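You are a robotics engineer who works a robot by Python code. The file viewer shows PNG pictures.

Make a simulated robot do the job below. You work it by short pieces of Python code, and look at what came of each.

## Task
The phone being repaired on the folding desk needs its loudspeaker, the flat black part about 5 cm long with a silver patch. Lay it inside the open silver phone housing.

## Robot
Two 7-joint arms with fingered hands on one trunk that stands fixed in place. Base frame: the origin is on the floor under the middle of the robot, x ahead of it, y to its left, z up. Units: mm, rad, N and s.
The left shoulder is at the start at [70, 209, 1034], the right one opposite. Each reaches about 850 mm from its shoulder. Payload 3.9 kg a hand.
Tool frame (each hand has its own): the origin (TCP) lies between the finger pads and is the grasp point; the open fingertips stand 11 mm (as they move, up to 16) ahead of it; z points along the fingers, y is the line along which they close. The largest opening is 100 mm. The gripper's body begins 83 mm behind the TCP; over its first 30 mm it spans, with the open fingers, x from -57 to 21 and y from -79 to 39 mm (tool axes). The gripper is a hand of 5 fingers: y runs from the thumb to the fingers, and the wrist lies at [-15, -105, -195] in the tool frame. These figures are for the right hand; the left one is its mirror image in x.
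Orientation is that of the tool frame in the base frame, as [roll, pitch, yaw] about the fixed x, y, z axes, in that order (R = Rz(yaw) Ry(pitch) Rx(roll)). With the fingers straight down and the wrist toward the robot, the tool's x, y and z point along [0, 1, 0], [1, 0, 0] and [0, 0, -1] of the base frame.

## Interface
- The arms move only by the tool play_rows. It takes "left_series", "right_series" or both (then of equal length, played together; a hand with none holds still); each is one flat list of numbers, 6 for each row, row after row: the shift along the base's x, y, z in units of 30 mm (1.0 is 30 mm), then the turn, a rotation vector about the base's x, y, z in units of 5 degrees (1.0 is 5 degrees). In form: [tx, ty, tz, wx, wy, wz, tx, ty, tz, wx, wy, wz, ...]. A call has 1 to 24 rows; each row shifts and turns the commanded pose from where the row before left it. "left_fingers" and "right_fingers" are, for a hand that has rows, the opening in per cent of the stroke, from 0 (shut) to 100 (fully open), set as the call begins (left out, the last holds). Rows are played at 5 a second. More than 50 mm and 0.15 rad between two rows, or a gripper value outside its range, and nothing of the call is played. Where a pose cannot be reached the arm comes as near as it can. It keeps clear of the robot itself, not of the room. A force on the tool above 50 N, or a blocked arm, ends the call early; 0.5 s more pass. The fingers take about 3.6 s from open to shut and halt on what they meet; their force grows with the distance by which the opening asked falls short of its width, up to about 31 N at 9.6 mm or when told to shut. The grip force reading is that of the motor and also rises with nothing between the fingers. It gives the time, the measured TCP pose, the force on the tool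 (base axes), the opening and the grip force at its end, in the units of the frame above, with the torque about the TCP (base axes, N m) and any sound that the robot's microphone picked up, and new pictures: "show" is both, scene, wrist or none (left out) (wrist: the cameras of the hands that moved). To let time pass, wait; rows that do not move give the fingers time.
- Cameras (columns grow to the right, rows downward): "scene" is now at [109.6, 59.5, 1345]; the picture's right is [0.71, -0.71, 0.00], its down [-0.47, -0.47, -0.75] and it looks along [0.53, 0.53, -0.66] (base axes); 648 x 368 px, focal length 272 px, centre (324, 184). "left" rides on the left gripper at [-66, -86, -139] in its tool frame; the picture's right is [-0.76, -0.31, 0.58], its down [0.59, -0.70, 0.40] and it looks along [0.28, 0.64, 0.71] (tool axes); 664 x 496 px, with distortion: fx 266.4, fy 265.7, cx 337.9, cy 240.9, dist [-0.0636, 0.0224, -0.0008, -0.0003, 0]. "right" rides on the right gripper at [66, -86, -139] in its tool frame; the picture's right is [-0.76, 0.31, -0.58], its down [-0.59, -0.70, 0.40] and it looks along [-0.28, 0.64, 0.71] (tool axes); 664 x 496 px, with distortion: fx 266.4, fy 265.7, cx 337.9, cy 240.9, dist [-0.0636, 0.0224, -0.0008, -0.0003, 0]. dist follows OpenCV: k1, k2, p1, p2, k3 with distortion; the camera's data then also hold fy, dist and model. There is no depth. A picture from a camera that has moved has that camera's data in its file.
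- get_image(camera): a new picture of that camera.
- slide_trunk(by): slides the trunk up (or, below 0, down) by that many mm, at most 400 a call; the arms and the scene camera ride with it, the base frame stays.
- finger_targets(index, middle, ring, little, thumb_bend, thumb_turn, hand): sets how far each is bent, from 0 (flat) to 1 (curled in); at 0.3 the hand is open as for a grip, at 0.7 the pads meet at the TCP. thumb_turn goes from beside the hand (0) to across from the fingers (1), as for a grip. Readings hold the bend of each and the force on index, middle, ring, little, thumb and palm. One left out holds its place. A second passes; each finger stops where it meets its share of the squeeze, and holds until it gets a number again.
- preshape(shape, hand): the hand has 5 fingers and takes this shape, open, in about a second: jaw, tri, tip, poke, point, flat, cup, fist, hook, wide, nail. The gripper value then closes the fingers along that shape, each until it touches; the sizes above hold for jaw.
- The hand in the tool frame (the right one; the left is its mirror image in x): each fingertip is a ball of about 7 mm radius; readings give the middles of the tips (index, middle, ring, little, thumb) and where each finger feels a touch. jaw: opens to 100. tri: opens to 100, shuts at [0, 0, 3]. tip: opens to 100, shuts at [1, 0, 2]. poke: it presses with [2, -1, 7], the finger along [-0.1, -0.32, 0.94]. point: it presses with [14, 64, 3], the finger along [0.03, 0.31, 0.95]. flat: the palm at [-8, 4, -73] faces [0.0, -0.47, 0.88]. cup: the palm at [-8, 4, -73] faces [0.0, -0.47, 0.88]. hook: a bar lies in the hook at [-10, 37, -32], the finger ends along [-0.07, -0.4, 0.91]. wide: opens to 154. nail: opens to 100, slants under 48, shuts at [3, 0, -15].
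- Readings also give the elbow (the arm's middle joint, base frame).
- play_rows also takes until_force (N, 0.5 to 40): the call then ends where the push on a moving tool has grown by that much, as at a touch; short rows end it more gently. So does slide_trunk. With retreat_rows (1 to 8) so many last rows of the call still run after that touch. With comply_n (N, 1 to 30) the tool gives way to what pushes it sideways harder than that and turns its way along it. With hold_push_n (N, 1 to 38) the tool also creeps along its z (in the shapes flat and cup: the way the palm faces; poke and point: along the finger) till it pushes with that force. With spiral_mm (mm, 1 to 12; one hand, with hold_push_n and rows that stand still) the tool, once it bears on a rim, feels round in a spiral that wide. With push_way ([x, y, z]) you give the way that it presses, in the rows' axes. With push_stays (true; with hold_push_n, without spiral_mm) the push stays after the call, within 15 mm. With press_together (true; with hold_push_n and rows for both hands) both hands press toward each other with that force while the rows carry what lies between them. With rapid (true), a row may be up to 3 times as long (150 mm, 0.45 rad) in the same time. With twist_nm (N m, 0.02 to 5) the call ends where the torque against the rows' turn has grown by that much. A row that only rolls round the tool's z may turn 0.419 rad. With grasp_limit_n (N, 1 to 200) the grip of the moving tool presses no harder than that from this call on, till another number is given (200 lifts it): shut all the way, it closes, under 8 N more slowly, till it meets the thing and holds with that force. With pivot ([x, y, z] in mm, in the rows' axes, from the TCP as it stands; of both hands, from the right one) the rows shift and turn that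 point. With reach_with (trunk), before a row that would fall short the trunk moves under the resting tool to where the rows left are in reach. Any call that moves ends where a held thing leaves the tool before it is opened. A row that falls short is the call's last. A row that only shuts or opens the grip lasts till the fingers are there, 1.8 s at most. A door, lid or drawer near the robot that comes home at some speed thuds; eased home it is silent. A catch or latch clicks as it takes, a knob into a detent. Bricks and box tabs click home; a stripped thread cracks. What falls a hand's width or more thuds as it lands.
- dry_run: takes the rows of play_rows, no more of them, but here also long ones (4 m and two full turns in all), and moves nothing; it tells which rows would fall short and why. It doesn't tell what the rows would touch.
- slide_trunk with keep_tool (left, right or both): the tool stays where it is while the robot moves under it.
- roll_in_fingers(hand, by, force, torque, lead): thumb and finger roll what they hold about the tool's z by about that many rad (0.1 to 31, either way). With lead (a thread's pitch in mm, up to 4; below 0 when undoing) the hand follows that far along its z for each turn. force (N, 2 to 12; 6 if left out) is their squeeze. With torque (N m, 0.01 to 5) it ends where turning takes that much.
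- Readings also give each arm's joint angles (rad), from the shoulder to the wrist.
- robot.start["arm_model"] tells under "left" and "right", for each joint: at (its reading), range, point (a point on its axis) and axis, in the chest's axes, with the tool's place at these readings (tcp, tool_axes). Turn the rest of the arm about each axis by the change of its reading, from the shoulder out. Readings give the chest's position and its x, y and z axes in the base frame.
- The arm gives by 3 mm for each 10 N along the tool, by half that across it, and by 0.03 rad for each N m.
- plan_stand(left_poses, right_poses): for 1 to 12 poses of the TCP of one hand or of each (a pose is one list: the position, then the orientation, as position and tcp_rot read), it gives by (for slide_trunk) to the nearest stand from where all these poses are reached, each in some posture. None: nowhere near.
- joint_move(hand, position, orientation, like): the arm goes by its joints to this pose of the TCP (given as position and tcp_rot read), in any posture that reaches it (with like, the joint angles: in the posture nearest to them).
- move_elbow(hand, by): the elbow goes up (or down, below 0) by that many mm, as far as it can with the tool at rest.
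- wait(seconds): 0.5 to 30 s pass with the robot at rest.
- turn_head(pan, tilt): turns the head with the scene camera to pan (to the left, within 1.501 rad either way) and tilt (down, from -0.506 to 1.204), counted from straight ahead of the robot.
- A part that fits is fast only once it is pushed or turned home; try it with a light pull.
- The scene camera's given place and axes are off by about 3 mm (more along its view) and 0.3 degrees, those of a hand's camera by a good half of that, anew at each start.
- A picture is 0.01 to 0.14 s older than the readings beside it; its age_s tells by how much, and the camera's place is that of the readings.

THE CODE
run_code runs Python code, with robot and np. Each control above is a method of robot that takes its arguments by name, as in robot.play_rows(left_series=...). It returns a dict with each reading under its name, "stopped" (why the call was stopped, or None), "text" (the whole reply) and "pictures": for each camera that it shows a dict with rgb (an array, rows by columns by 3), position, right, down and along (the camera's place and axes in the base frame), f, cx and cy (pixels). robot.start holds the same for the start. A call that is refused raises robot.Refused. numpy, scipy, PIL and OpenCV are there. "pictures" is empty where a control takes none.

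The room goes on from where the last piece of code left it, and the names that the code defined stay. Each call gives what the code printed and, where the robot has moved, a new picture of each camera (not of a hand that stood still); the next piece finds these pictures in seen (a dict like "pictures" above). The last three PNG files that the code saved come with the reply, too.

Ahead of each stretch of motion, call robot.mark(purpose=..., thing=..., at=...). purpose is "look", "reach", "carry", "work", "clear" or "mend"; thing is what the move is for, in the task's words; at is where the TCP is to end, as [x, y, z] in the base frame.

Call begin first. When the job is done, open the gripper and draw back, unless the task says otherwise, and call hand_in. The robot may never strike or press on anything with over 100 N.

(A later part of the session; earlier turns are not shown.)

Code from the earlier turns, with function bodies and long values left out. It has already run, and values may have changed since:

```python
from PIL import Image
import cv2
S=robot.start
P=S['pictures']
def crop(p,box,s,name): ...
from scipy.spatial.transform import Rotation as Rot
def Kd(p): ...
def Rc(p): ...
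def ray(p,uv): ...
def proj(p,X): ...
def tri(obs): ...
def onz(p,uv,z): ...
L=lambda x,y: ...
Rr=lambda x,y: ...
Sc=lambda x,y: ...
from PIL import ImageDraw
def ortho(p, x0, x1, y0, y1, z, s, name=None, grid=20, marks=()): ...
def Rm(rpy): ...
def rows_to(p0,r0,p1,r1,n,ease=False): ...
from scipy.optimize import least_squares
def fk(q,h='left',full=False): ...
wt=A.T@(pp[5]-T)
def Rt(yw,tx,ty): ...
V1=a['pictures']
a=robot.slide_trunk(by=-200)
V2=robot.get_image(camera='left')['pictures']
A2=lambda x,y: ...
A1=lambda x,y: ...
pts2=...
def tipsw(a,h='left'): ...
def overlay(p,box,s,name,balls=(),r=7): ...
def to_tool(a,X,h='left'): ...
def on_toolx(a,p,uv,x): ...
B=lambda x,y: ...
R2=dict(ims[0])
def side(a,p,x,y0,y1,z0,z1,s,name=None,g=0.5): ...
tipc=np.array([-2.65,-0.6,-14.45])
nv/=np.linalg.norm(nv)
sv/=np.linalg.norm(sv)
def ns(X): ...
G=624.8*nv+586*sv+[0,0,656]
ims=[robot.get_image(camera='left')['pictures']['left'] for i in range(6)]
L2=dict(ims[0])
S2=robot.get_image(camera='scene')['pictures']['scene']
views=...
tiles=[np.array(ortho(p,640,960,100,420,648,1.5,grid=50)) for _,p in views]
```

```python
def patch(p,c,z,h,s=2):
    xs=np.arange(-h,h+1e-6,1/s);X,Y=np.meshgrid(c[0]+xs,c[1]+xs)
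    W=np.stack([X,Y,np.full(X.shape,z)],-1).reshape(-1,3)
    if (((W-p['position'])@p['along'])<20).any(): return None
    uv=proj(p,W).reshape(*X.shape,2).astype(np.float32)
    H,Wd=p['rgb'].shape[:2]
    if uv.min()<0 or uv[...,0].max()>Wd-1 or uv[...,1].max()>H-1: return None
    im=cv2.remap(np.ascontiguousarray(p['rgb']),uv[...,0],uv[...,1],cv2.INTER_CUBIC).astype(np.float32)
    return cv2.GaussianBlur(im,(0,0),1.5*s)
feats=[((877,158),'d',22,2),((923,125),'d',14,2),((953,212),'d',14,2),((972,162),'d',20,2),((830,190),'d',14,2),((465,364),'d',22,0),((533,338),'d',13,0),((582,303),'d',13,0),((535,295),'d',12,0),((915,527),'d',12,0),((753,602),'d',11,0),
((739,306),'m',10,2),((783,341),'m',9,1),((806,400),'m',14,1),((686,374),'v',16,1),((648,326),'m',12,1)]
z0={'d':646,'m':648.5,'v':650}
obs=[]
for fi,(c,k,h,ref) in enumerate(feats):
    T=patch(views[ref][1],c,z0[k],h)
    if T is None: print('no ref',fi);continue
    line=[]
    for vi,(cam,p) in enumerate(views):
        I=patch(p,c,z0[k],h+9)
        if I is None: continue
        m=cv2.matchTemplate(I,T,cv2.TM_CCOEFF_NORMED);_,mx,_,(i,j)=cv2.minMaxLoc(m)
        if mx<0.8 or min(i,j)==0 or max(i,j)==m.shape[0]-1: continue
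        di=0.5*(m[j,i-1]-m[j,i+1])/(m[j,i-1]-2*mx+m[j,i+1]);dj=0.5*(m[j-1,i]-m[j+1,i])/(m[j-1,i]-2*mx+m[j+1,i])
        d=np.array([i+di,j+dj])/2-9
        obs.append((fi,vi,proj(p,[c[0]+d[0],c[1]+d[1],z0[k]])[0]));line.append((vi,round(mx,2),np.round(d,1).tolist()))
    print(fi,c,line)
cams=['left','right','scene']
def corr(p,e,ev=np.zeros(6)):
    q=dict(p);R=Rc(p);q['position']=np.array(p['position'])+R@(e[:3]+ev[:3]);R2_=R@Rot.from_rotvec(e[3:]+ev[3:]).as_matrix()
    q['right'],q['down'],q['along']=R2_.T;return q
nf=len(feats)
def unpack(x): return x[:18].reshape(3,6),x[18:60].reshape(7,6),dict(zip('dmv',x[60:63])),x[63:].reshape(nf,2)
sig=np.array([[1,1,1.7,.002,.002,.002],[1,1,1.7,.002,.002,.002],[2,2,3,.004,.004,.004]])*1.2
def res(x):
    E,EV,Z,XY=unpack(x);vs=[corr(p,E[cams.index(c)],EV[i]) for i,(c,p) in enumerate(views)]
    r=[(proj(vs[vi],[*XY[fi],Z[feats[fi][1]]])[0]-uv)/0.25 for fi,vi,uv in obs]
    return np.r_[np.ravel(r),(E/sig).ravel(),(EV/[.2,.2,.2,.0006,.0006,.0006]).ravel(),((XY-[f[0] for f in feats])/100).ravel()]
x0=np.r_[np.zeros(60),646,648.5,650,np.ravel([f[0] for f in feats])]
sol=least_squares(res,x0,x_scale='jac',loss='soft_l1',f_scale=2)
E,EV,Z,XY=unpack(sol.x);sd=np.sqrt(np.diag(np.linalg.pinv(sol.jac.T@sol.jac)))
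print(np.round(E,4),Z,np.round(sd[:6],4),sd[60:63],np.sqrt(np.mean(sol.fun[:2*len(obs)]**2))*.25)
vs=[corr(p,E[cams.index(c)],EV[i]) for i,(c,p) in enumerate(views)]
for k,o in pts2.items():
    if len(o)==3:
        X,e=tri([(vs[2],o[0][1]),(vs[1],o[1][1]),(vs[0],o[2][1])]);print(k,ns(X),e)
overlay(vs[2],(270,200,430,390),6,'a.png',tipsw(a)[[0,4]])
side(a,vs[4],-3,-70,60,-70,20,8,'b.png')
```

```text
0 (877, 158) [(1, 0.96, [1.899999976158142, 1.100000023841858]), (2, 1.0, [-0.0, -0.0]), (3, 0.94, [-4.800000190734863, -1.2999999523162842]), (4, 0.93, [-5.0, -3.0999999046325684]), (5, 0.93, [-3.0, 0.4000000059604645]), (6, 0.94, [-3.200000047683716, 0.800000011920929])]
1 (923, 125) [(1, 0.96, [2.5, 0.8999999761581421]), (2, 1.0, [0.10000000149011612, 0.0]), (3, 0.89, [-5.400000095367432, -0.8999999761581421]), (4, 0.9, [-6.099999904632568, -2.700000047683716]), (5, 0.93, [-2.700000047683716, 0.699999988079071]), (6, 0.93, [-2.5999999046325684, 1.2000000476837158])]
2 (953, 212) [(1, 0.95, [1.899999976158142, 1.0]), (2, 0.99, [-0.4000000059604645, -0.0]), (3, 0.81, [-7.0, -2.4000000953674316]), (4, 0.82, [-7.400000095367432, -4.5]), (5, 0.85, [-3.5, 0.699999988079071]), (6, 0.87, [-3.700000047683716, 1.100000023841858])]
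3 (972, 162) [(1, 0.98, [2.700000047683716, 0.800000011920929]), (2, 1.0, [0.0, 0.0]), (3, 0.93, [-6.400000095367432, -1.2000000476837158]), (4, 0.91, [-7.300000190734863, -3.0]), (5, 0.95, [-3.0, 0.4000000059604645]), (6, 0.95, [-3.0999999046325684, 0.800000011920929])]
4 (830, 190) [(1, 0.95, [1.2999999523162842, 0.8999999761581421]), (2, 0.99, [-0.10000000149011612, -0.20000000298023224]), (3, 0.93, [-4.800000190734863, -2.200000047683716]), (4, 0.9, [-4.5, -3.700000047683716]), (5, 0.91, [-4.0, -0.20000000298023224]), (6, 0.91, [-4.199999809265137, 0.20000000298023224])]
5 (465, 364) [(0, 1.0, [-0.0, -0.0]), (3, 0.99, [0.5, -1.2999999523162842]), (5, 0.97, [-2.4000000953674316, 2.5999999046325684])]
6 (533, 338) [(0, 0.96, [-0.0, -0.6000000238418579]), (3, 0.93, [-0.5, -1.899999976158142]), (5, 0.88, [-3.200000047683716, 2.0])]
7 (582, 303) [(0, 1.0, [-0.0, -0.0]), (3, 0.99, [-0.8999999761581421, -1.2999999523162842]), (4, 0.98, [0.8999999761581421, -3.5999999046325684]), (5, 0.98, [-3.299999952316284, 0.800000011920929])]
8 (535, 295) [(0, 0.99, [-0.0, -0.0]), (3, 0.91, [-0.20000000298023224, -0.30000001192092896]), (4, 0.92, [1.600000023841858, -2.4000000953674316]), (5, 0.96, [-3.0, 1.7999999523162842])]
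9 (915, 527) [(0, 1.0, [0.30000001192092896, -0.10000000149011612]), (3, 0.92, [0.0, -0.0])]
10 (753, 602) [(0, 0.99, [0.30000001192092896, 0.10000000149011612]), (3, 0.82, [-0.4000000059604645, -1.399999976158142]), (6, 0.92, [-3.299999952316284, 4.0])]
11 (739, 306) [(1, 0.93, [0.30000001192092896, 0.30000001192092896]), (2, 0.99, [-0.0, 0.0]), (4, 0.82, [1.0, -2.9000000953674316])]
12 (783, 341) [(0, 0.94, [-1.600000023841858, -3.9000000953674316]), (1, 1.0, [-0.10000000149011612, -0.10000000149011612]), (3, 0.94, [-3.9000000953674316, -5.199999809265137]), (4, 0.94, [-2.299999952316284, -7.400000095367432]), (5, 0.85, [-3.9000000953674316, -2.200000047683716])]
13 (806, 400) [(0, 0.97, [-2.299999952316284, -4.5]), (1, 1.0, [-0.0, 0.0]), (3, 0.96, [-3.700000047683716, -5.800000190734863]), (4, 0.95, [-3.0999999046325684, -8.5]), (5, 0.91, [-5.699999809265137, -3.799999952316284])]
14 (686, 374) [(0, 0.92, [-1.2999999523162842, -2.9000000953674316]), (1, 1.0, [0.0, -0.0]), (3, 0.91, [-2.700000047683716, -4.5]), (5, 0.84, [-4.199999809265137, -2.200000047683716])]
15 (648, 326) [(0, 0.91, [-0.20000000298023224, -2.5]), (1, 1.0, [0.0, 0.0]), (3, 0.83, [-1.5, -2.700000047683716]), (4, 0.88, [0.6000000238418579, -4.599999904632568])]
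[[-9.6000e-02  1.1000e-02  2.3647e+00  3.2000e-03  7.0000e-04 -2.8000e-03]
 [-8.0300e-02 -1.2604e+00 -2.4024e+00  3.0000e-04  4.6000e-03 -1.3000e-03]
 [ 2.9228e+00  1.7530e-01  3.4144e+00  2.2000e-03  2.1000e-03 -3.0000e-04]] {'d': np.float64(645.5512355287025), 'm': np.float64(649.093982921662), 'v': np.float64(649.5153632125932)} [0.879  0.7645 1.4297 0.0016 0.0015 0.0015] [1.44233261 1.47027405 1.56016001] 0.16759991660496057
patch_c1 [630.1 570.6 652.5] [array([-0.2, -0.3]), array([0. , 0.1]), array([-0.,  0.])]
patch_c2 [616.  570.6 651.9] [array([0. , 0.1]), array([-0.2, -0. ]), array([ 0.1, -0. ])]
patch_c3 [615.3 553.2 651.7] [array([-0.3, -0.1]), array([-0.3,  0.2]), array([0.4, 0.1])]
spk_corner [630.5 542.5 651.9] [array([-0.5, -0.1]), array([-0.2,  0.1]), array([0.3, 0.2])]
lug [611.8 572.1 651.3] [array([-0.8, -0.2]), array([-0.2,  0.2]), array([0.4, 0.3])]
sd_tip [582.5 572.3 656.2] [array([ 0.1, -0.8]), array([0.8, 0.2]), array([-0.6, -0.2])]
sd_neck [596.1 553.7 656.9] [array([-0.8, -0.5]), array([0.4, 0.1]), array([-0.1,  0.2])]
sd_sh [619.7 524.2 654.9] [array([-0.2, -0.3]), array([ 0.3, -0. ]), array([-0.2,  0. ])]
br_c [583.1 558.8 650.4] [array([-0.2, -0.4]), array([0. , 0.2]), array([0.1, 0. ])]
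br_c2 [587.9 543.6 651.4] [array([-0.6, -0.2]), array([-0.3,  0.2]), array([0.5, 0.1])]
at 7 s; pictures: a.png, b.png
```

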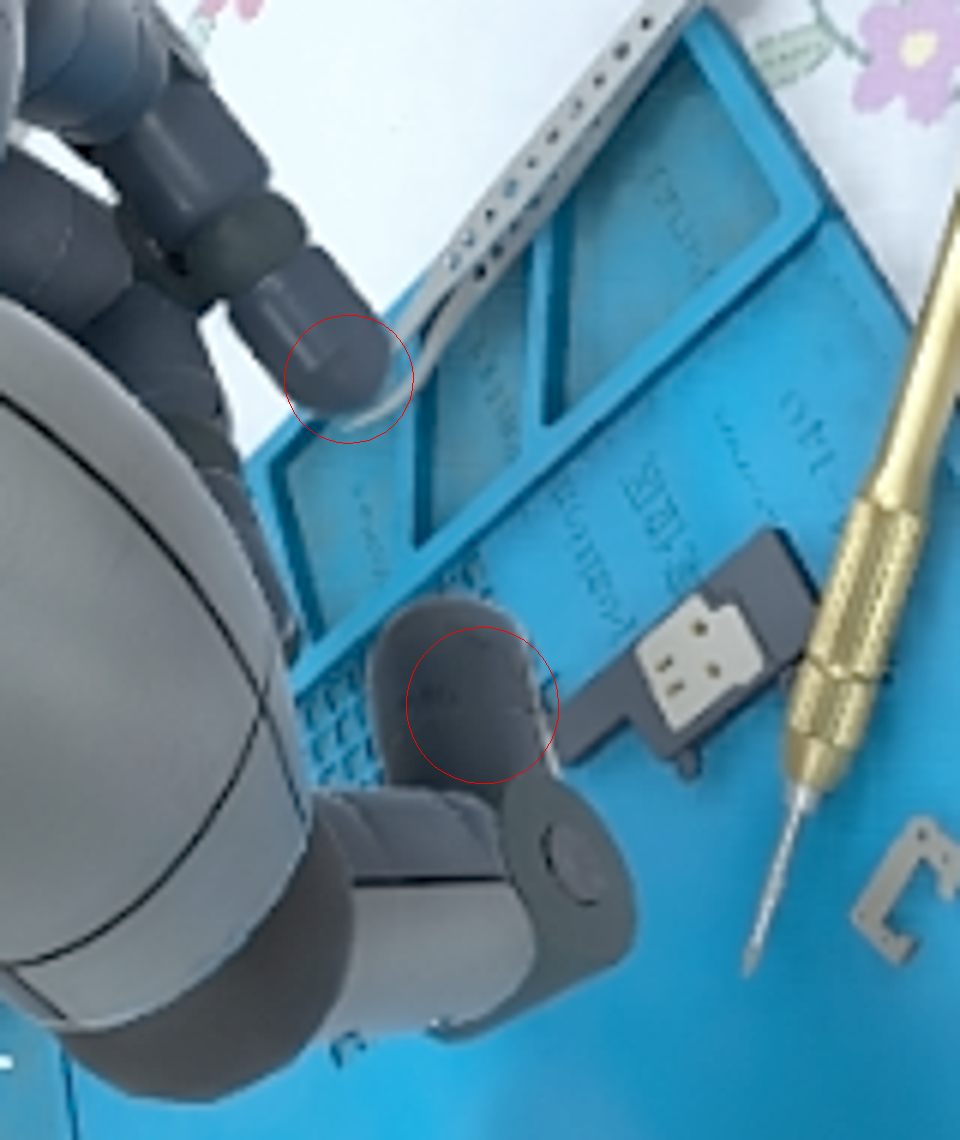

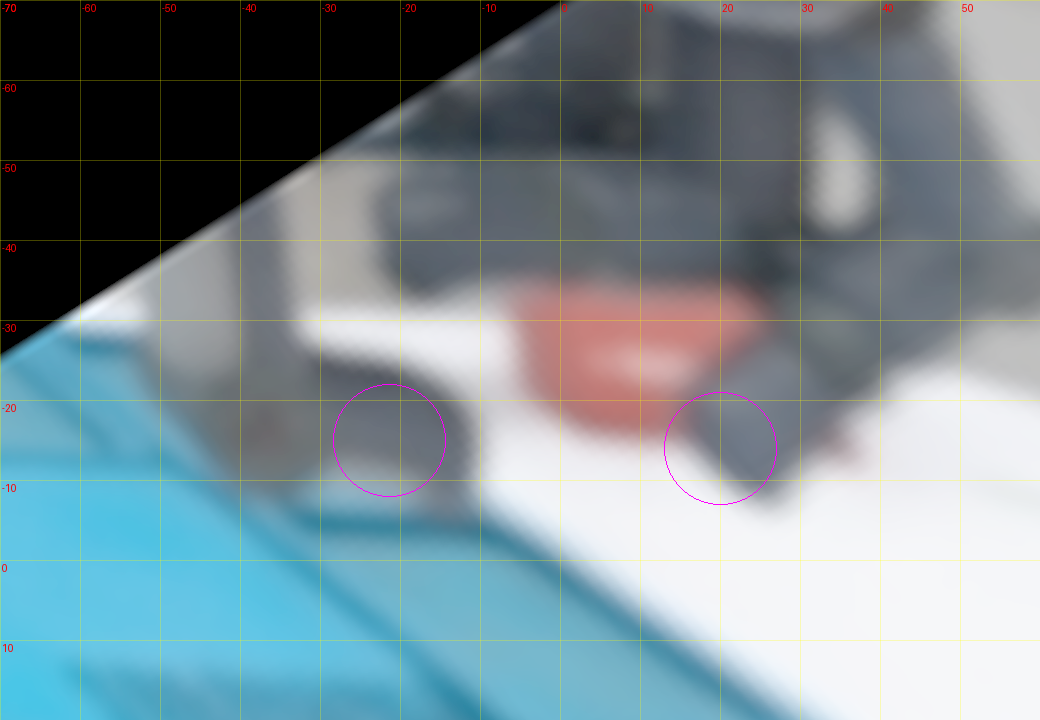

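```python
EL=E[0].copy();ER=E[1].copy()
Rg=Rt(1.22,0.03,0.27)
G=624.5*nv+586*sv+[0,0,666]
p=G-Rg.apply(tipc)
robot.mark(purpose='reach',thing='loudspeaker',at=[float(x) for x in p-[0,0,10]])
r=rows_to(a['left_position'],a['left_tcp_rot'],p,Rg.as_euler('xyz'),7,True)
a=robot.play_rows(left_series=r,left_fingers=18)
def rep(a):
    print('\n'.join(l for l in a['text'].split('\n') if not l.startswith(('right','head','chest axes','trunk'))));print('stopped',a['stopped'],'tips',[ns(t) for t in tipsw(a)[[0,4]]])
def avg(cam,n=5):
    ims=[robot.get_image(camera=cam)['pictures'][cam] for i in range(n)]
    q=dict(ims[-1]);q['rgb']=np.mean([i['rgb'] for i in ims],0).astype(np.uint8);return corr(q,E[cams.index(cam)])
rep(a);print(p,Rg.as_euler('xyz'))
L3=avg('left');R3=avg('right')
t=tipsw(a)[[0,4]]
overlay(L3,(280,220,410,370),7,'a.png',t)
side(a,R3,-3,-70,60,-70,30,8,'b.png')
ortho(L3,740,830,270,350,652,10,'c.png',10,marks=[(x[0],x[1],7) for x in t])
```

```text
time_s: 9.1
left_position: [795.3, 328.2, 655.3]
left_tcp_rot: [3.118, -0.269, 1.213]
left_contact_force: [-0.4, 0.4, -0.5]
left_wrist_torque: [-0.02, -0.01, 0.01]
left_gripper_width: 18.3
left_finger_force: 0.0
left_shape: nail
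left_bend: [0.73, 0.91, 0.94, 0.96, 0.48, 1.0]
left_finger forces: [0.0, 0.0, 0.0, 0.0, 0.1, 0.1]
left_fingertips: [[-2.9, 17.2, -13.8], [7.9, -12.1, -33.2], [23.8, -17.0, -40.9], [32.8, -15.8, -48.8], [-3.0, -16.7, -15.1]]
left_joint angles: [1.763, 0.037, -0.754, 0.445, -2.302, 0.913, 1.951]
left_elbow: [355.9, 237.8, 864.3]
left joints allow a turn about the tool's z of: [0.0, -0.698]
chest position: [0.8, 1.5, 835.2]
stopped None tips [array([641.3, 585.5, 668.2]), array([607.4, 584.9, 668.7])]
[796.45259431 328.30096424 652.80396058] [ 3.11159265 -0.27        1.22      ]
at 9 s; pictures: scene, left, a.png, b.png, c.png
```

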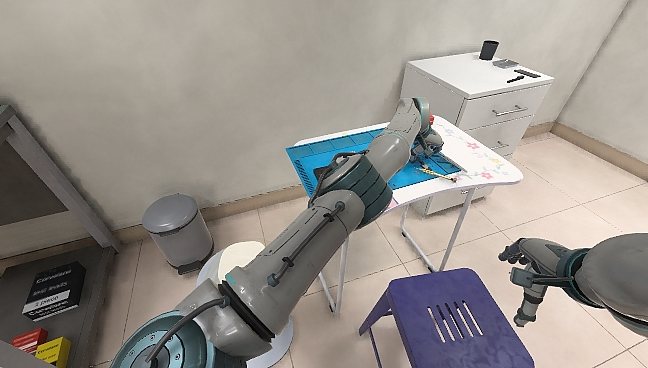

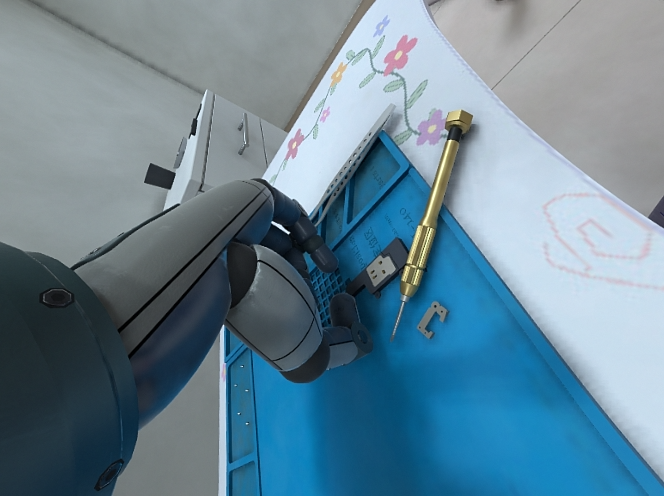

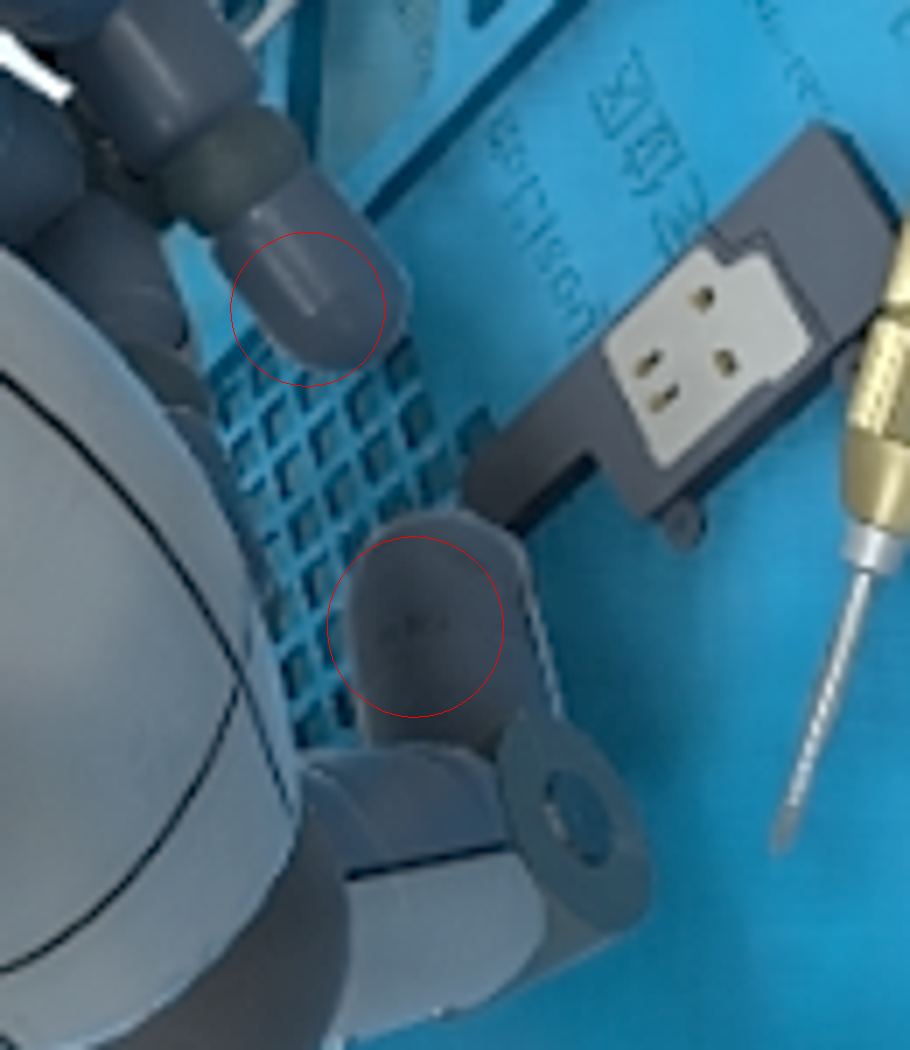

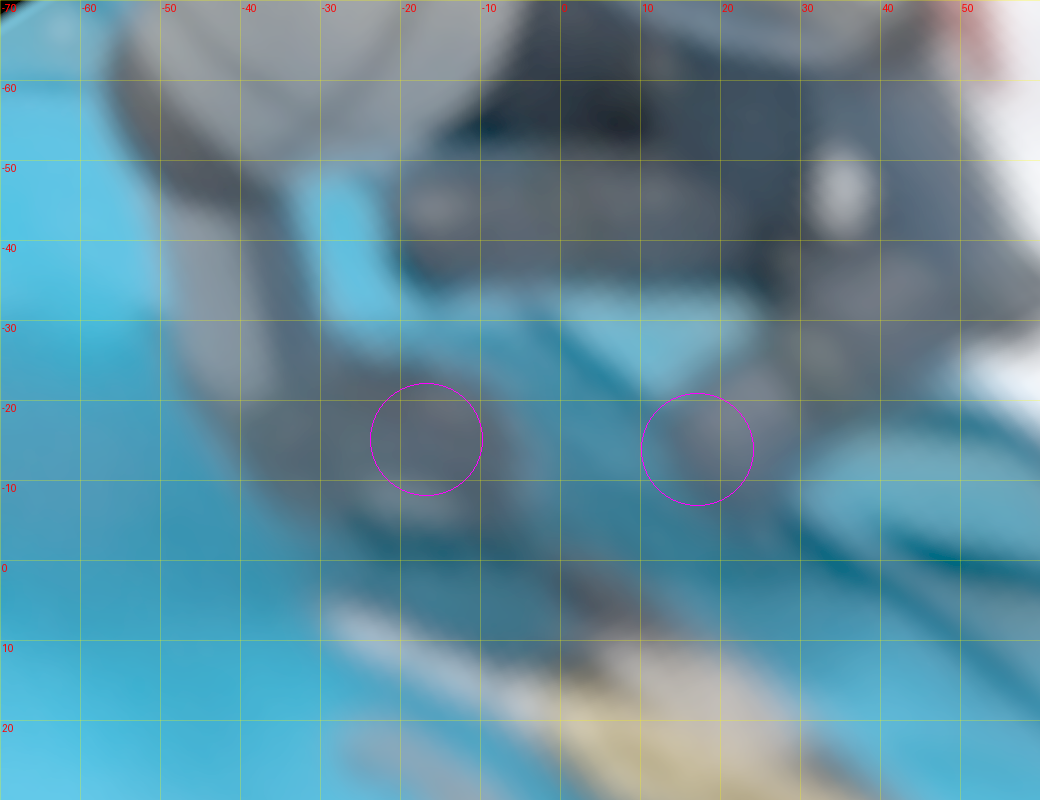

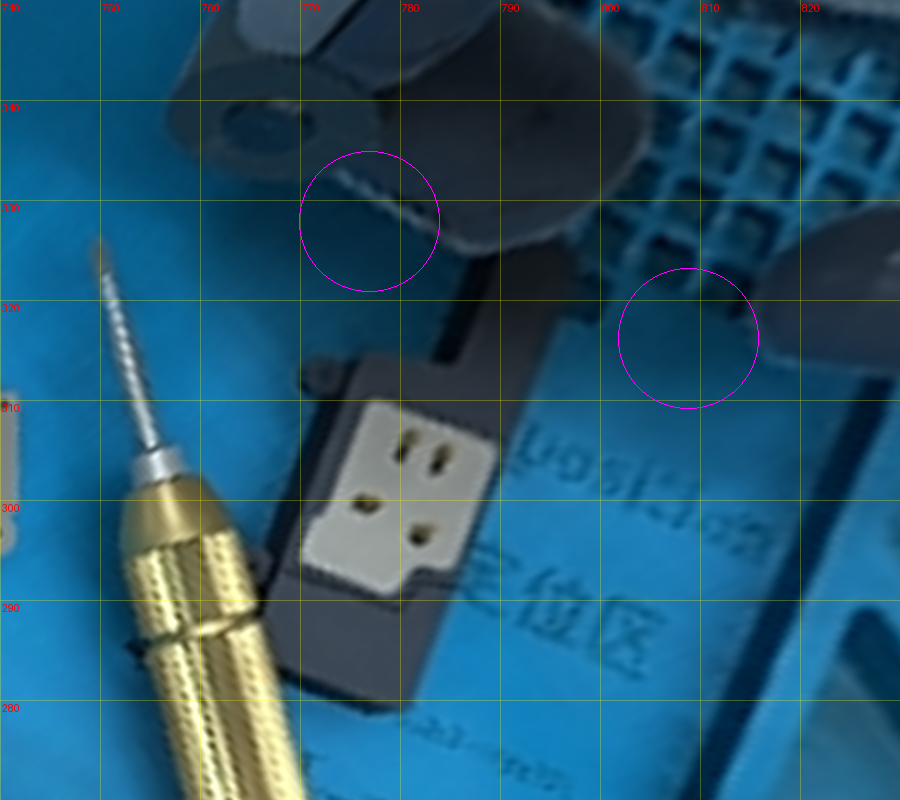

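```python
def cam_in_tool(pos,rot,p):
    R=Rm(rot);return R.inv().apply(np.array(p['position'])-pos),R.inv().as_matrix()@Rc(p)
raw3=robot.get_image(camera='left');print(raw3['text'][:400]);raw3=raw3['pictures']['left']
sets=[(S['left_position'],S['left_tcp_rot'],P['left']),([768.6,288.4,912.5],[3.112,-0.257,1.198],V1['left']),([769.1,288.0,712.1],[3.108,-0.258,1.2],V2['left']),(a['left_position'],a['left_tcp_rot'],raw3),(a['left_position'],a['left_tcp_rot'],seen['left'])]
cs=[cam_in_tool(np.array(x),y,z) for x,y,z in sets]
Rmean=Rot.from_matrix([c[1] for c in cs]).mean()
for c in cs: print(np.round(c[0],2),np.round((Rmean.inv()*Rot.from_matrix(c[1])).as_rotvec(),4))
print(np.round(Rmean.as_matrix().T,3))
T,A=fk(a['left_joint angles']);print(T+a['chest position'],Rot.from_matrix(A).as_euler('xyz'))
d=np.dstack([cv2.cvtColor(L2['rgb'],cv2.COLOR_RGB2GRAY),cv2.cvtColor(L3['rgb'],cv2.COLOR_RGB2GRAY),cv2.cvtColor(L3['rgb'],cv2.COLOR_RGB2GRAY)])
overlay(dict(L3,rgb=d),(220,170,410,400),5,'a.png')
```

```text
taken
[ -66.14  -84.5  -139.68] [ 0.0009  0.0016 -0.0013]
[ -64.91  -86.   -138.36] [-0.0005 -0.0007  0.001 ]
[ -65.09  -85.48 -140.93] [ 0.0005 -0.0016  0.0024]
[ -66.66  -85.86 -137.03] [-0.0004  0.0004 -0.0011]
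[ -66.66  -85.86 -137.03] [-0.0004  0.0004 -0.0011]
[[-0.757 -0.308  0.576]
 [ 0.589 -0.703  0.398]
 [ 0.283  0.641  0.714]]
[796.68758545 329.92075878 654.56269039] [ 3.11808738 -0.26879573  1.21468029]
at 9 s; pictures: a.png
```

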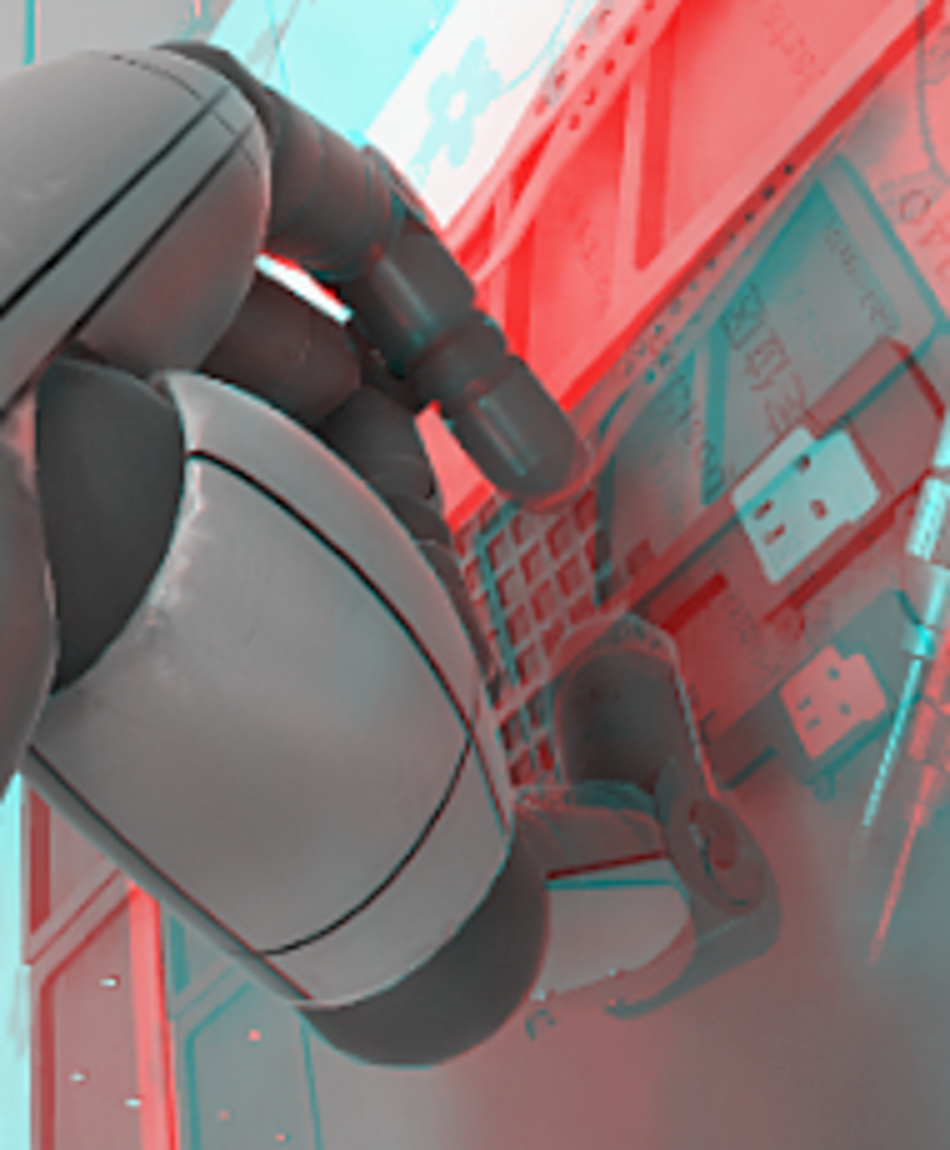

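```python
Rmount=Rmean.as_matrix();tmount=np.array([-66,-86,-139.])
tm=tmount+Rmount@EL[:3];Rmc=Rmount@Rot.from_rotvec(EL[3:]).as_matrix()
def match(pr,p,c,z,h,w=6,s=3):
    def pt(p,h):
        xs=np.arange(-h,h+1e-6,1/s);X,Y=np.meshgrid(c[0]+xs,c[1]+xs)
        uv=proj(p,np.stack([X,Y,np.full(X.shape,z)],-1).reshape(-1,3)).reshape(*X.shape,2).astype(np.float32)
        return cv2.GaussianBlur(cv2.remap(np.ascontiguousarray(p['rgb']),uv[...,0],uv[...,1],cv2.INTER_CUBIC).astype(np.float32),(0,0),0.6*s)
    m=cv2.matchTemplate(pt(p,h+w),pt(pr,h),cv2.TM_CCOEFF_NORMED);_,mx,_,(i,j)=cv2.minMaxLoc(m)
    if min(i,j)==0 or max(i,j)==m.shape[0]-1: return None,0
    di=0.5*(m[j,i-1]-m[j,i+1])/(m[j,i-1]-2*mx+m[j,i+1]);dj=0.5*(m[j-1,i]-m[j+1,i])/(m[j-1,i]-2*mx+m[j+1,i])
    d=np.array([i+di,j+dj])/s-w
    return proj(p,[c[0]+d[0],c[1]+d[1],z])[0],mx
lm=[((879,157),645.5,20),((925,124),645.5,14),((955,211),645.5,14),((974,161),645.5,18),((831,189),645.5,14),((707,243),645.5,20),((739,305),650,11),((782,302),652.2,11),((799,287),649,9),((784,267),649,7)]
def locate(p,lm=lm):
    Xs=[];U=[]
    for c,z,h in lm:
        uv,mx=match(vs[2],p,c,z,h)
        if mx>0.75: Xs.append([*c,z]);U.append(uv)
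    Xs=np.array(Xs,float);U=np.array(U)
    f=lambda e:np.r_[((proj(corr(p,e),Xs)-U)/0.2).ravel(),e/[1.5,1.5,1.5,.002,.002,.002]]
    so=least_squares(f,np.zeros(6),x_scale='jac');print(len(Xs),np.round(so.x,4),np.round(np.std(so.fun[:-6])*.2,2))
    return corr(p,so.x)
def hand_from_cam(p,a):
    R=Rc(p)@Rmc.T;b=dict(a);b['left_position']=np.array(p['position'])-R@tm;b['left_tcp_rot']=Rot.from_matrix(R).as_euler('xyz');return b
L3c=locate(L3);b=hand_from_cam(L3c,a);print(b['left_position'],b['left_tcp_rot'])
t=tipsw(b)[[0,4]];print([ns(x) for x in t])
C=lambda x,y:(280+x/7-.5,220+y/7-.5)
for nm,uv in {'tail_left_base':C(588,452),'tail_left':C(510,522),'tail_right':C(500,435),'right2':C(598,342),'corner':C(820,122),'shoulder':C(645,516),'tail_end':C(466,470)}.items(): print(nm,ns(onz(L3c,uv,652)))
print('tail bottom edge',[ns(onz(L3c,C(560,505),z)) for z in (649,648,647)],'sd tip',ns(onz(L3c,C(780,852),656)))
overlay(L3c,(280,220,410,370),7,'a.png',t)
ortho(vs[1],740,830,270,350,652,10,'c.png',10,marks=[(x[0],x[1],7) for x in t])
```

```text
10 [ 2.3892e+00  3.5530e-01 -5.8524e+00 -3.2000e-03 -3.2500e-02  2.1900e-02] 3.43
[792.19914506 329.3813608  659.46795597] [ 3.1073969  -0.30600196  1.21425783]
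[array([637.9, 585. , 672.3]), array([603.9, 584.5, 672.4])]
tail_left_base [621.  579.4 652. ]
tail_left [621.7 591.3 652. ]
tail_right [629.9 588.5 652. ]
right2 [629.1 573.2 652. ]
corner [628.  542.8 652. ]
shoulder [611.8 576.4 652. ]
tail_end [630.  594.2 652. ]
tail bottom edge [array([621.2, 587.3, 649. ]), array([622. , 588.1, 648. ]), array([622.7, 589. , 647. ])] sd tip [579.4 574.5 656. ]
at 9 s; pictures: a.png, c.png
```

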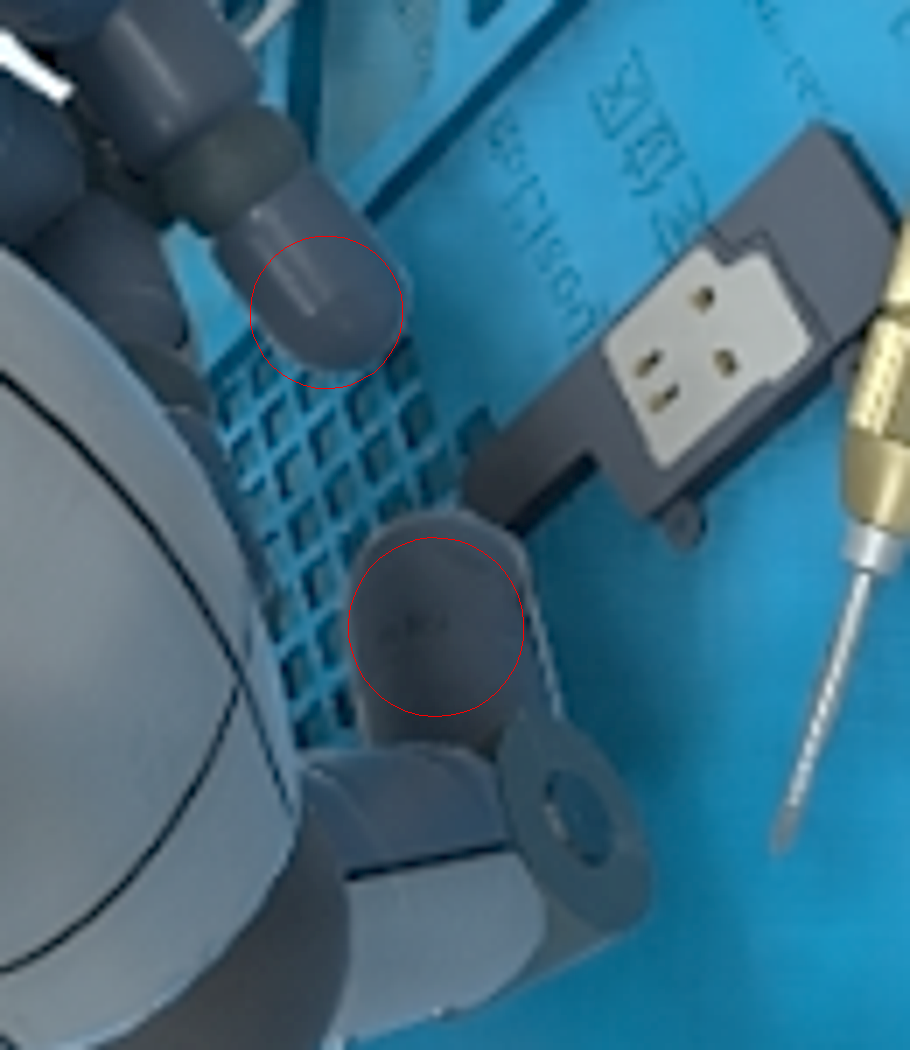

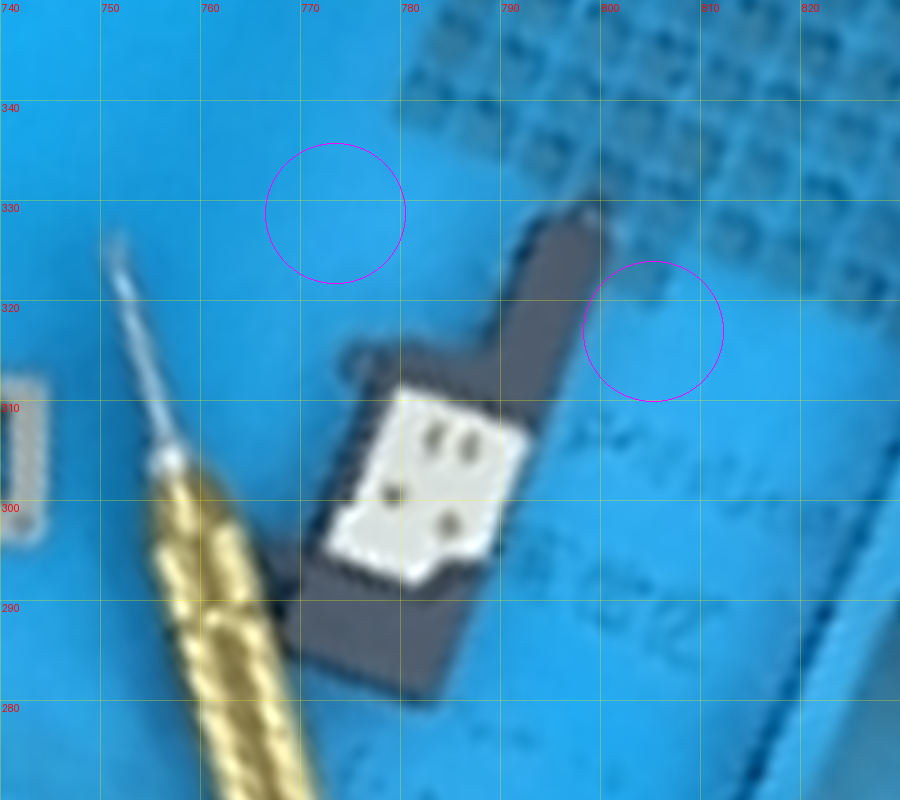

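```python
def locate(p,lm=lm):
    Xs=[];U=[]
    for c,z,h in lm:
        uv,mx=match(vs[2],p,c,z,h)
        if mx>0.75: Xs.append([*c,z]);U.append(uv)
    Xs=np.array(Xs,float);U=np.array(U)
    while True:
        f=lambda e:np.r_[((proj(corr(p,e),Xs)-U)/0.2).ravel(),e/[1.5,1.5,1.5,.002,.002,.002]]
        so=least_squares(f,np.zeros(6),x_scale='jac');e=np.linalg.norm(so.fun[:-6].reshape(-1,2),axis=1)*.2
        if e.max()<0.7: break
        k=e.argmax();print('drop',Xs[k],e[k]);Xs=np.delete(Xs,k,0);U=np.delete(U,k,0)
    print(len(Xs),np.round(so.x,4),np.round(e,2))
    return corr(p,so.x)
np.set_printoptions(suppress=True)
L3c=locate(L3);b=hand_from_cam(L3c,a);print(b['left_position'],b['left_tcp_rot'])
t=tipsw(b)[[0,4]];print([ns(x) for x in t])
for nm,uv in {'tail_left_base':C(588,452),'tail_left':C(510,522),'tail_right':C(500,435),'right2':C(598,342),'corner':C(820,122),'shoulder':C(645,516),'tail_end':C(466,470)}.items(): print(nm,ns(onz(L3c,uv,652)))
print('tail bottom edge',[ns(onz(L3c,C(560,505),z)) for z in (649,648,647)],'sd tip',ns(onz(L3c,C(780,852),656)))
for nm,uv in {'hinge':C(578,815),'knuckle_out':C(650,880),'nail0':C(522,550),'nailtip':C(470,512)}.items():
    print(nm,[(np.round(on_toolx(b,L3c,uv,x),1), ns(b['left_position']+Rm(b['left_tcp_rot']).apply(on_toolx(b,L3c,uv,x)))) for x in (-10,-7,-4)])
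```

```text
drop [707.  243.  645.5] 10.479898532715362
drop [784. 267. 649.] 0.7397150762462025
8 [-2.0091 -0.2605  0.439   0.0002 -0.001  -0.0005] [0.01 0.12 0.15 0.1  0.17 0.03 0.18 0.33]
[796.8366881  328.81164203 654.60587897] [ 3.11698026 -0.26841915  1.21453919]
[array([642.5, 586.7, 667.5]), array([608.6, 586.1, 668. ])]
tail_left_base [622.4 577.1 652. ]
tail_left [622.7 588.2 652. ]
tail_right [630.6 585.5 652. ]
right2 [630.3 571.3 652. ]
corner [630.2 542.4 652. ]
shoulder [613.6 574.3 652. ]
tail_end [630.4 590.8 652. ]
tail bottom edge [array([622.4, 584.5, 649. ]), array([623.1, 585.2, 648. ]), array([623.8, 586. , 647. ])] sd tip [582.4 572.6 656. ]
hinge [(array([-10. , -37.3, -18.3]), array([588.1, 578.4, 668.7])), (array([ -7. , -34.7, -11.8]), array([590.7, 583. , 663.3])), (array([ -4. , -32.1,  -5.4]), array([593.4, 587.6, 658. ]))]
knuckle_out [(array([-10. , -41.3, -10.9]), array([584.2, 580.3, 661.5])), (array([ -7. , -38.9,  -4. ]), array([586.7, 585. , 655.7])), (array([ -4. , -36.6,   2.8]), array([589.1, 589.8, 650. ]))]
nail0 [(array([-10. , -12.1,  -9.5]), array([613.4, 580.8, 660.8])), (array([-7. , -8.2, -2.6]), array([617.4, 585.6, 655. ])), (array([-4. , -4.3,  4.4]), array([621.5, 590.3, 649.2]))]
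nailtip [(array([-10. , -10.4, -16.3]), array([614.9, 579. , 667.4])), (array([-7. , -6.4, -9.7]), array([619. , 583.7, 662. ])), (array([-4. , -2.4, -3.1]), array([623.2, 588.3, 656.5]))]
at 9 s; pictures: none, as the robot has not moved
```

```python
robot.mark(purpose='reach',thing='loudspeaker',at=[796,327,642])
rows=[]
for i in range(10):
    d=np.array([0,0,-2.5 if i<3 else -1.5])+((-1.3*sv+0.3*nv)/3 if i<3 else 0)
    rows+=[*(d/30),0,0,0]
a=robot.play_rows(left_series=[float(x) for x in rows],until_force=3)
rep(a)
def look(a,name='a.png'):
    Lx=locate(avg('left'));b=hand_from_cam(Lx,a);t=tipsw(b)[[0,4]];print('tips by picture',[ns(x) for x in t],np.round(b['left_tcp_rot'],3))
    overlay(Lx,(280,210,410,360),7,name,t);return Lx,b
L4,b=look(a)
R4=avg('right');side(b,R4,-3,-70,60,-70,30,8,'b.png')
```

```text
time_s: 11.0
left_position: [797.0, 326.7, 642.8]
left_tcp_rot: [3.118, -0.269, 1.213]
left_contact_force: [0.7, 0.6, 0.9]
left_wrist_torque: [0.0, -0.02, 0.0]
left_gripper_width: 18.6
left_finger_force: 0.0
left_shape: nail
left_bend: [0.73, 0.91, 0.94, 0.96, 0.48, 1.0]
left_finger forces: [0.8, 0.1, 0.1, 0.1, 0.0, 0.0]
left_fingertips: [[-2.9, 17.2, -13.8], [7.9, -12.1, -33.2], [23.8, -17.0, -40.9], [32.8, -15.8, -48.8], [-3.0, -16.7, -15.1]]
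left_touch: [[-6.1, 16.0, -6.6], -, -, -, -]
left_joint angles: [1.747, 0.037, -0.752, 0.443, -2.29, 0.895, 1.951]
left_elbow: [357.4, 239.9, 862.0]
left joints allow a turn about the tool's z of: [0.0, -0.698]
chest position: [0.8, 1.5, 835.1]
stopped in row 7 (left hand): the force on the tool changed by as much as was asked; the commanded pose now lies on the row's line, as far along as the tool got
stopped stopped in row 7 (left hand): the force on the tool changed by as much as was asked; the commanded pose now lies on the row's line, as far along as the tool got tips [array([643.4, 584.7, 655.7]), array([609.5, 584.2, 656.2])]
drop [784. 267. 649.] 1.0193517734836908
8 [-0.7526 -0.0227  0.3686 -0.0006  0.0002  0.0006] [0.08 0.1  0.09 0.05 0.11 0.07 0.24 0.38]
tips by picture [array([643.2, 585.8, 658.6]), array([609.3, 585.2, 659. ])] [ 3.116 -0.27   1.215]
at 11 s; pictures: scene, left, a.png, b.png
```

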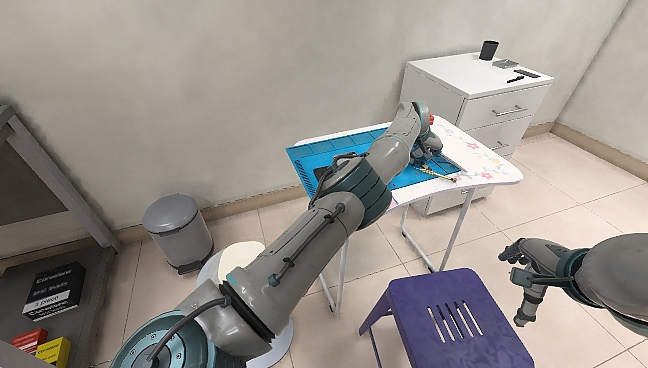

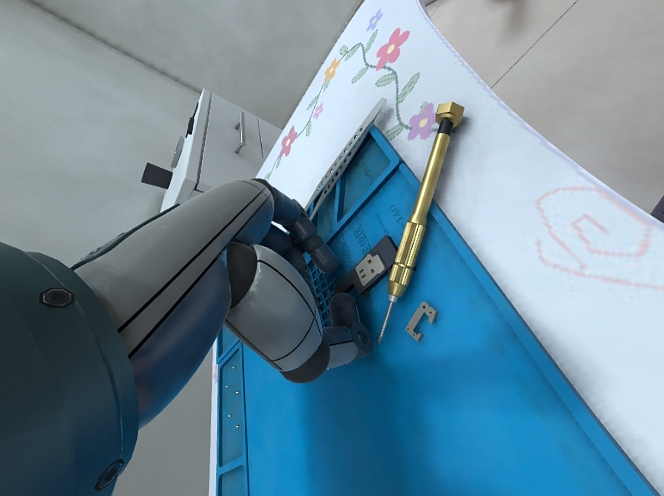

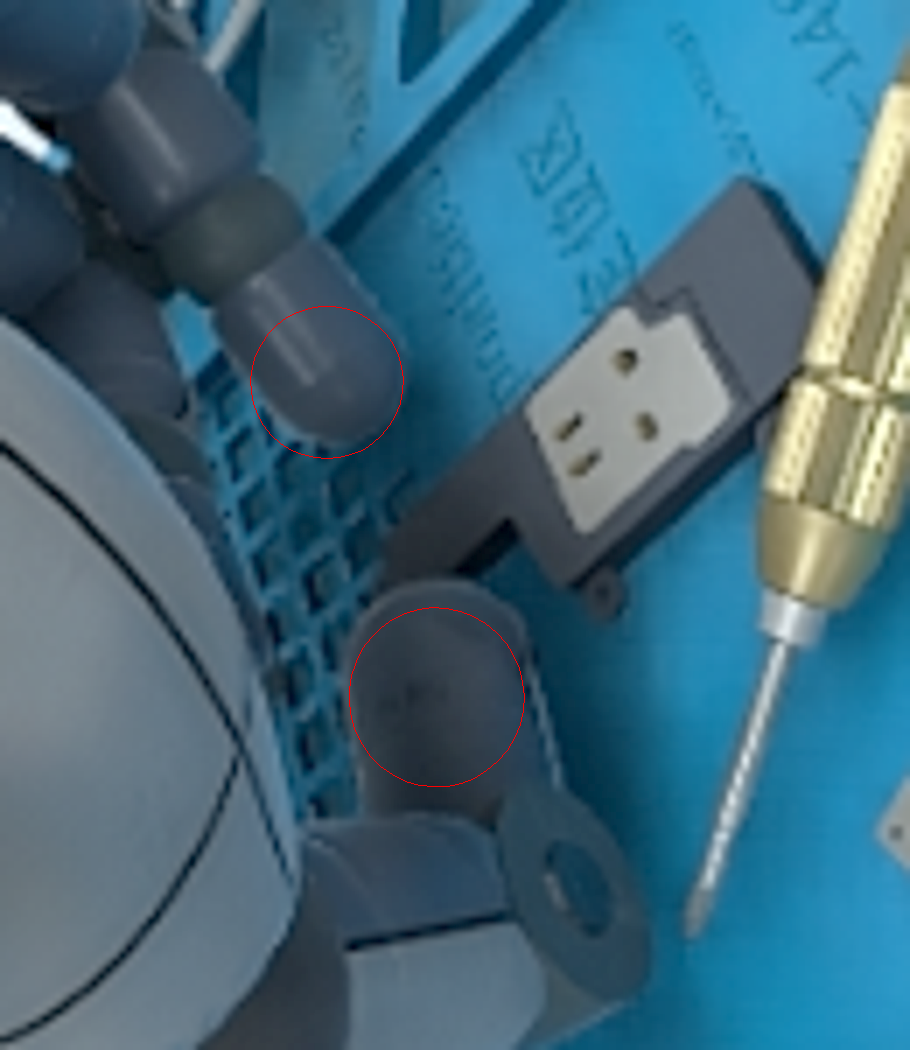

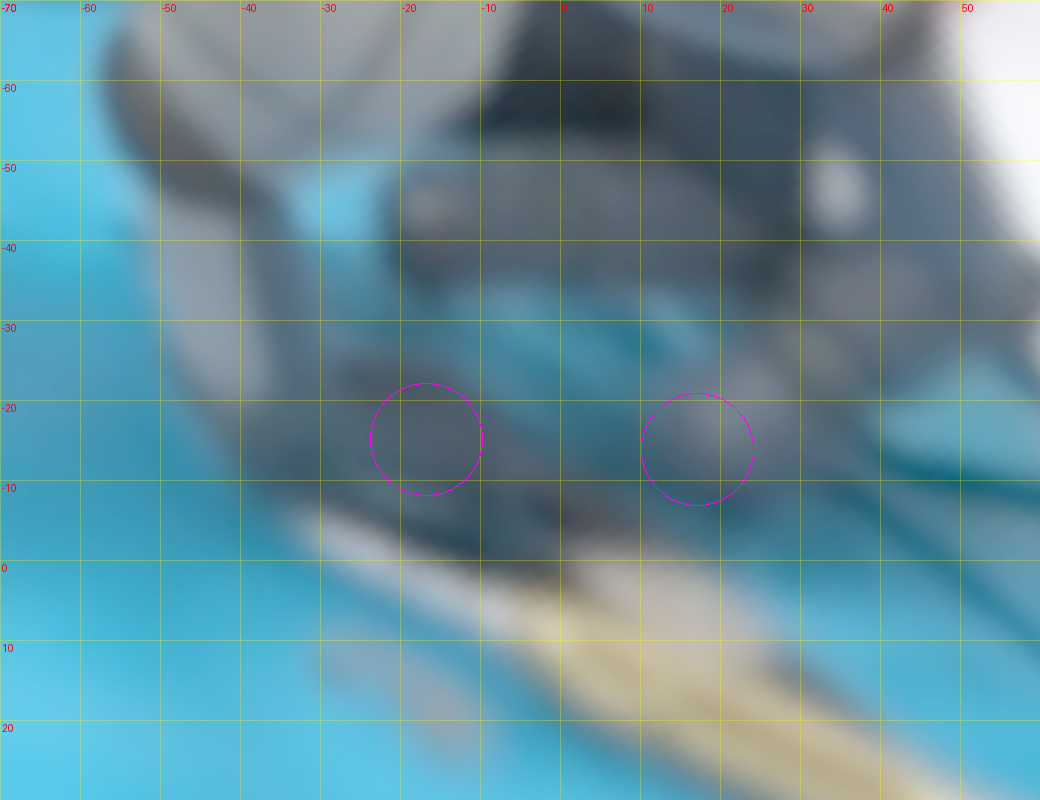

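```python
a=robot.play_rows(left_series=[0.]*6*4,hold_push_n=3,push_way=[0,0,-1]);rep(a)
a=robot.play_rows(left_series=[0.]*6*8,hold_push_n=3,push_way=[0,0,-1],left_fingers=0,grasp_limit_n=5);rep(a)
L5,b=look(a)
```

```text
time_s: 11.9
left_position: [797.1, 326.5, 642.4]
left_tcp_rot: [3.116, -0.269, 1.213]
left_contact_force: [0.9, 1.1, 3.1]
left_mean force: [0.13, 0.27, 1.89]
left_wrist_torque: [-0.03, -0.05, 0.02]
left_gripper_width: 18.6
left_finger_force: 0.1
left_shape: nail
left_bend: [0.73, 0.91, 0.94, 0.96, 0.48, 1.0]
left_finger forces: [2.8, 0.0, 0.0, 0.1, 0.0, 0.0]
left_fingertips: [[-2.6, 15.7, -15.2], [7.9, -12.1, -33.2], [23.8, -17.0, -40.9], [32.8, -15.8, -48.8], [-3.0, -16.7, -15.1]]
left_touch: [[-5.7, 14.8, -6.4], -, -, -, -]
left_joint angles: [1.747, 0.037, -0.75, 0.443, -2.288, 0.894, 1.951]
left_elbow: [357.4, 239.9, 862.0]
left joints allow a turn about the tool's z of: [0.0, -0.698]
chest position: [0.6, 1.4, 835.2]
stopped None tips [array([642. , 584.5, 656.7]), array([609.7, 584. , 655.7])]
time_s: 14.9
left_position: [796.1, 327.1, 642.8]
left_tcp_rot: [3.118, -0.269, 1.213]
left_contact_force: [0.4, 0.0, 2.9]
left_mean force: [0.01, 0.17, 2.97]
left_wrist_torque: [-0.02, 0.01, 0.01]
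left_gripper_width: 0.8
left_finger_force: 5.0
left_shape: nail
left_bend: [0.78, 1.0, 1.0, 1.0, 0.47, 1.0]
left_finger forces: [5.3, 0.0, 0.0, 0.1, 4.5, 0.1]
left_fingertips: [[-4.1, 7.2, -15.9], [8.3, -14.8, -46.0], [23.1, -19.7, -52.5], [32.5, -17.4, -59.9], [-1.9, -10.3, -15.0]]
left_touch: [[-1.9, 3.9, -10.2], -, -, -, [-1.7, -4.2, -9.4]]
left_joint angles: [1.744, 0.037, -0.752, 0.442, -2.288, 0.895, 1.951]
left_elbow: [352.9, 243.6, 865.4]
left joints allow a turn about the tool's z of: [0.0, -0.698]
chest position: [0.5, 1.4, 835.2]
stopped None tips [array([632.4, 583. , 657.2]), array([614.9, 585.3, 656.5])]
drop [784. 267. 649.] 1.003978430497017
8 [-0.6091 -0.1661  1.5064  0.0026  0.0011 -0.    ] [0.08 0.2  0.13 0.1  0.26 0.55 0.41 0.7 ]
tips by picture [array([632.9, 583.9, 658.9]), array([615.4, 586.2, 658.2])] [ 3.115 -0.269  1.214]
at 15 s; pictures: scene, left, a.png
```

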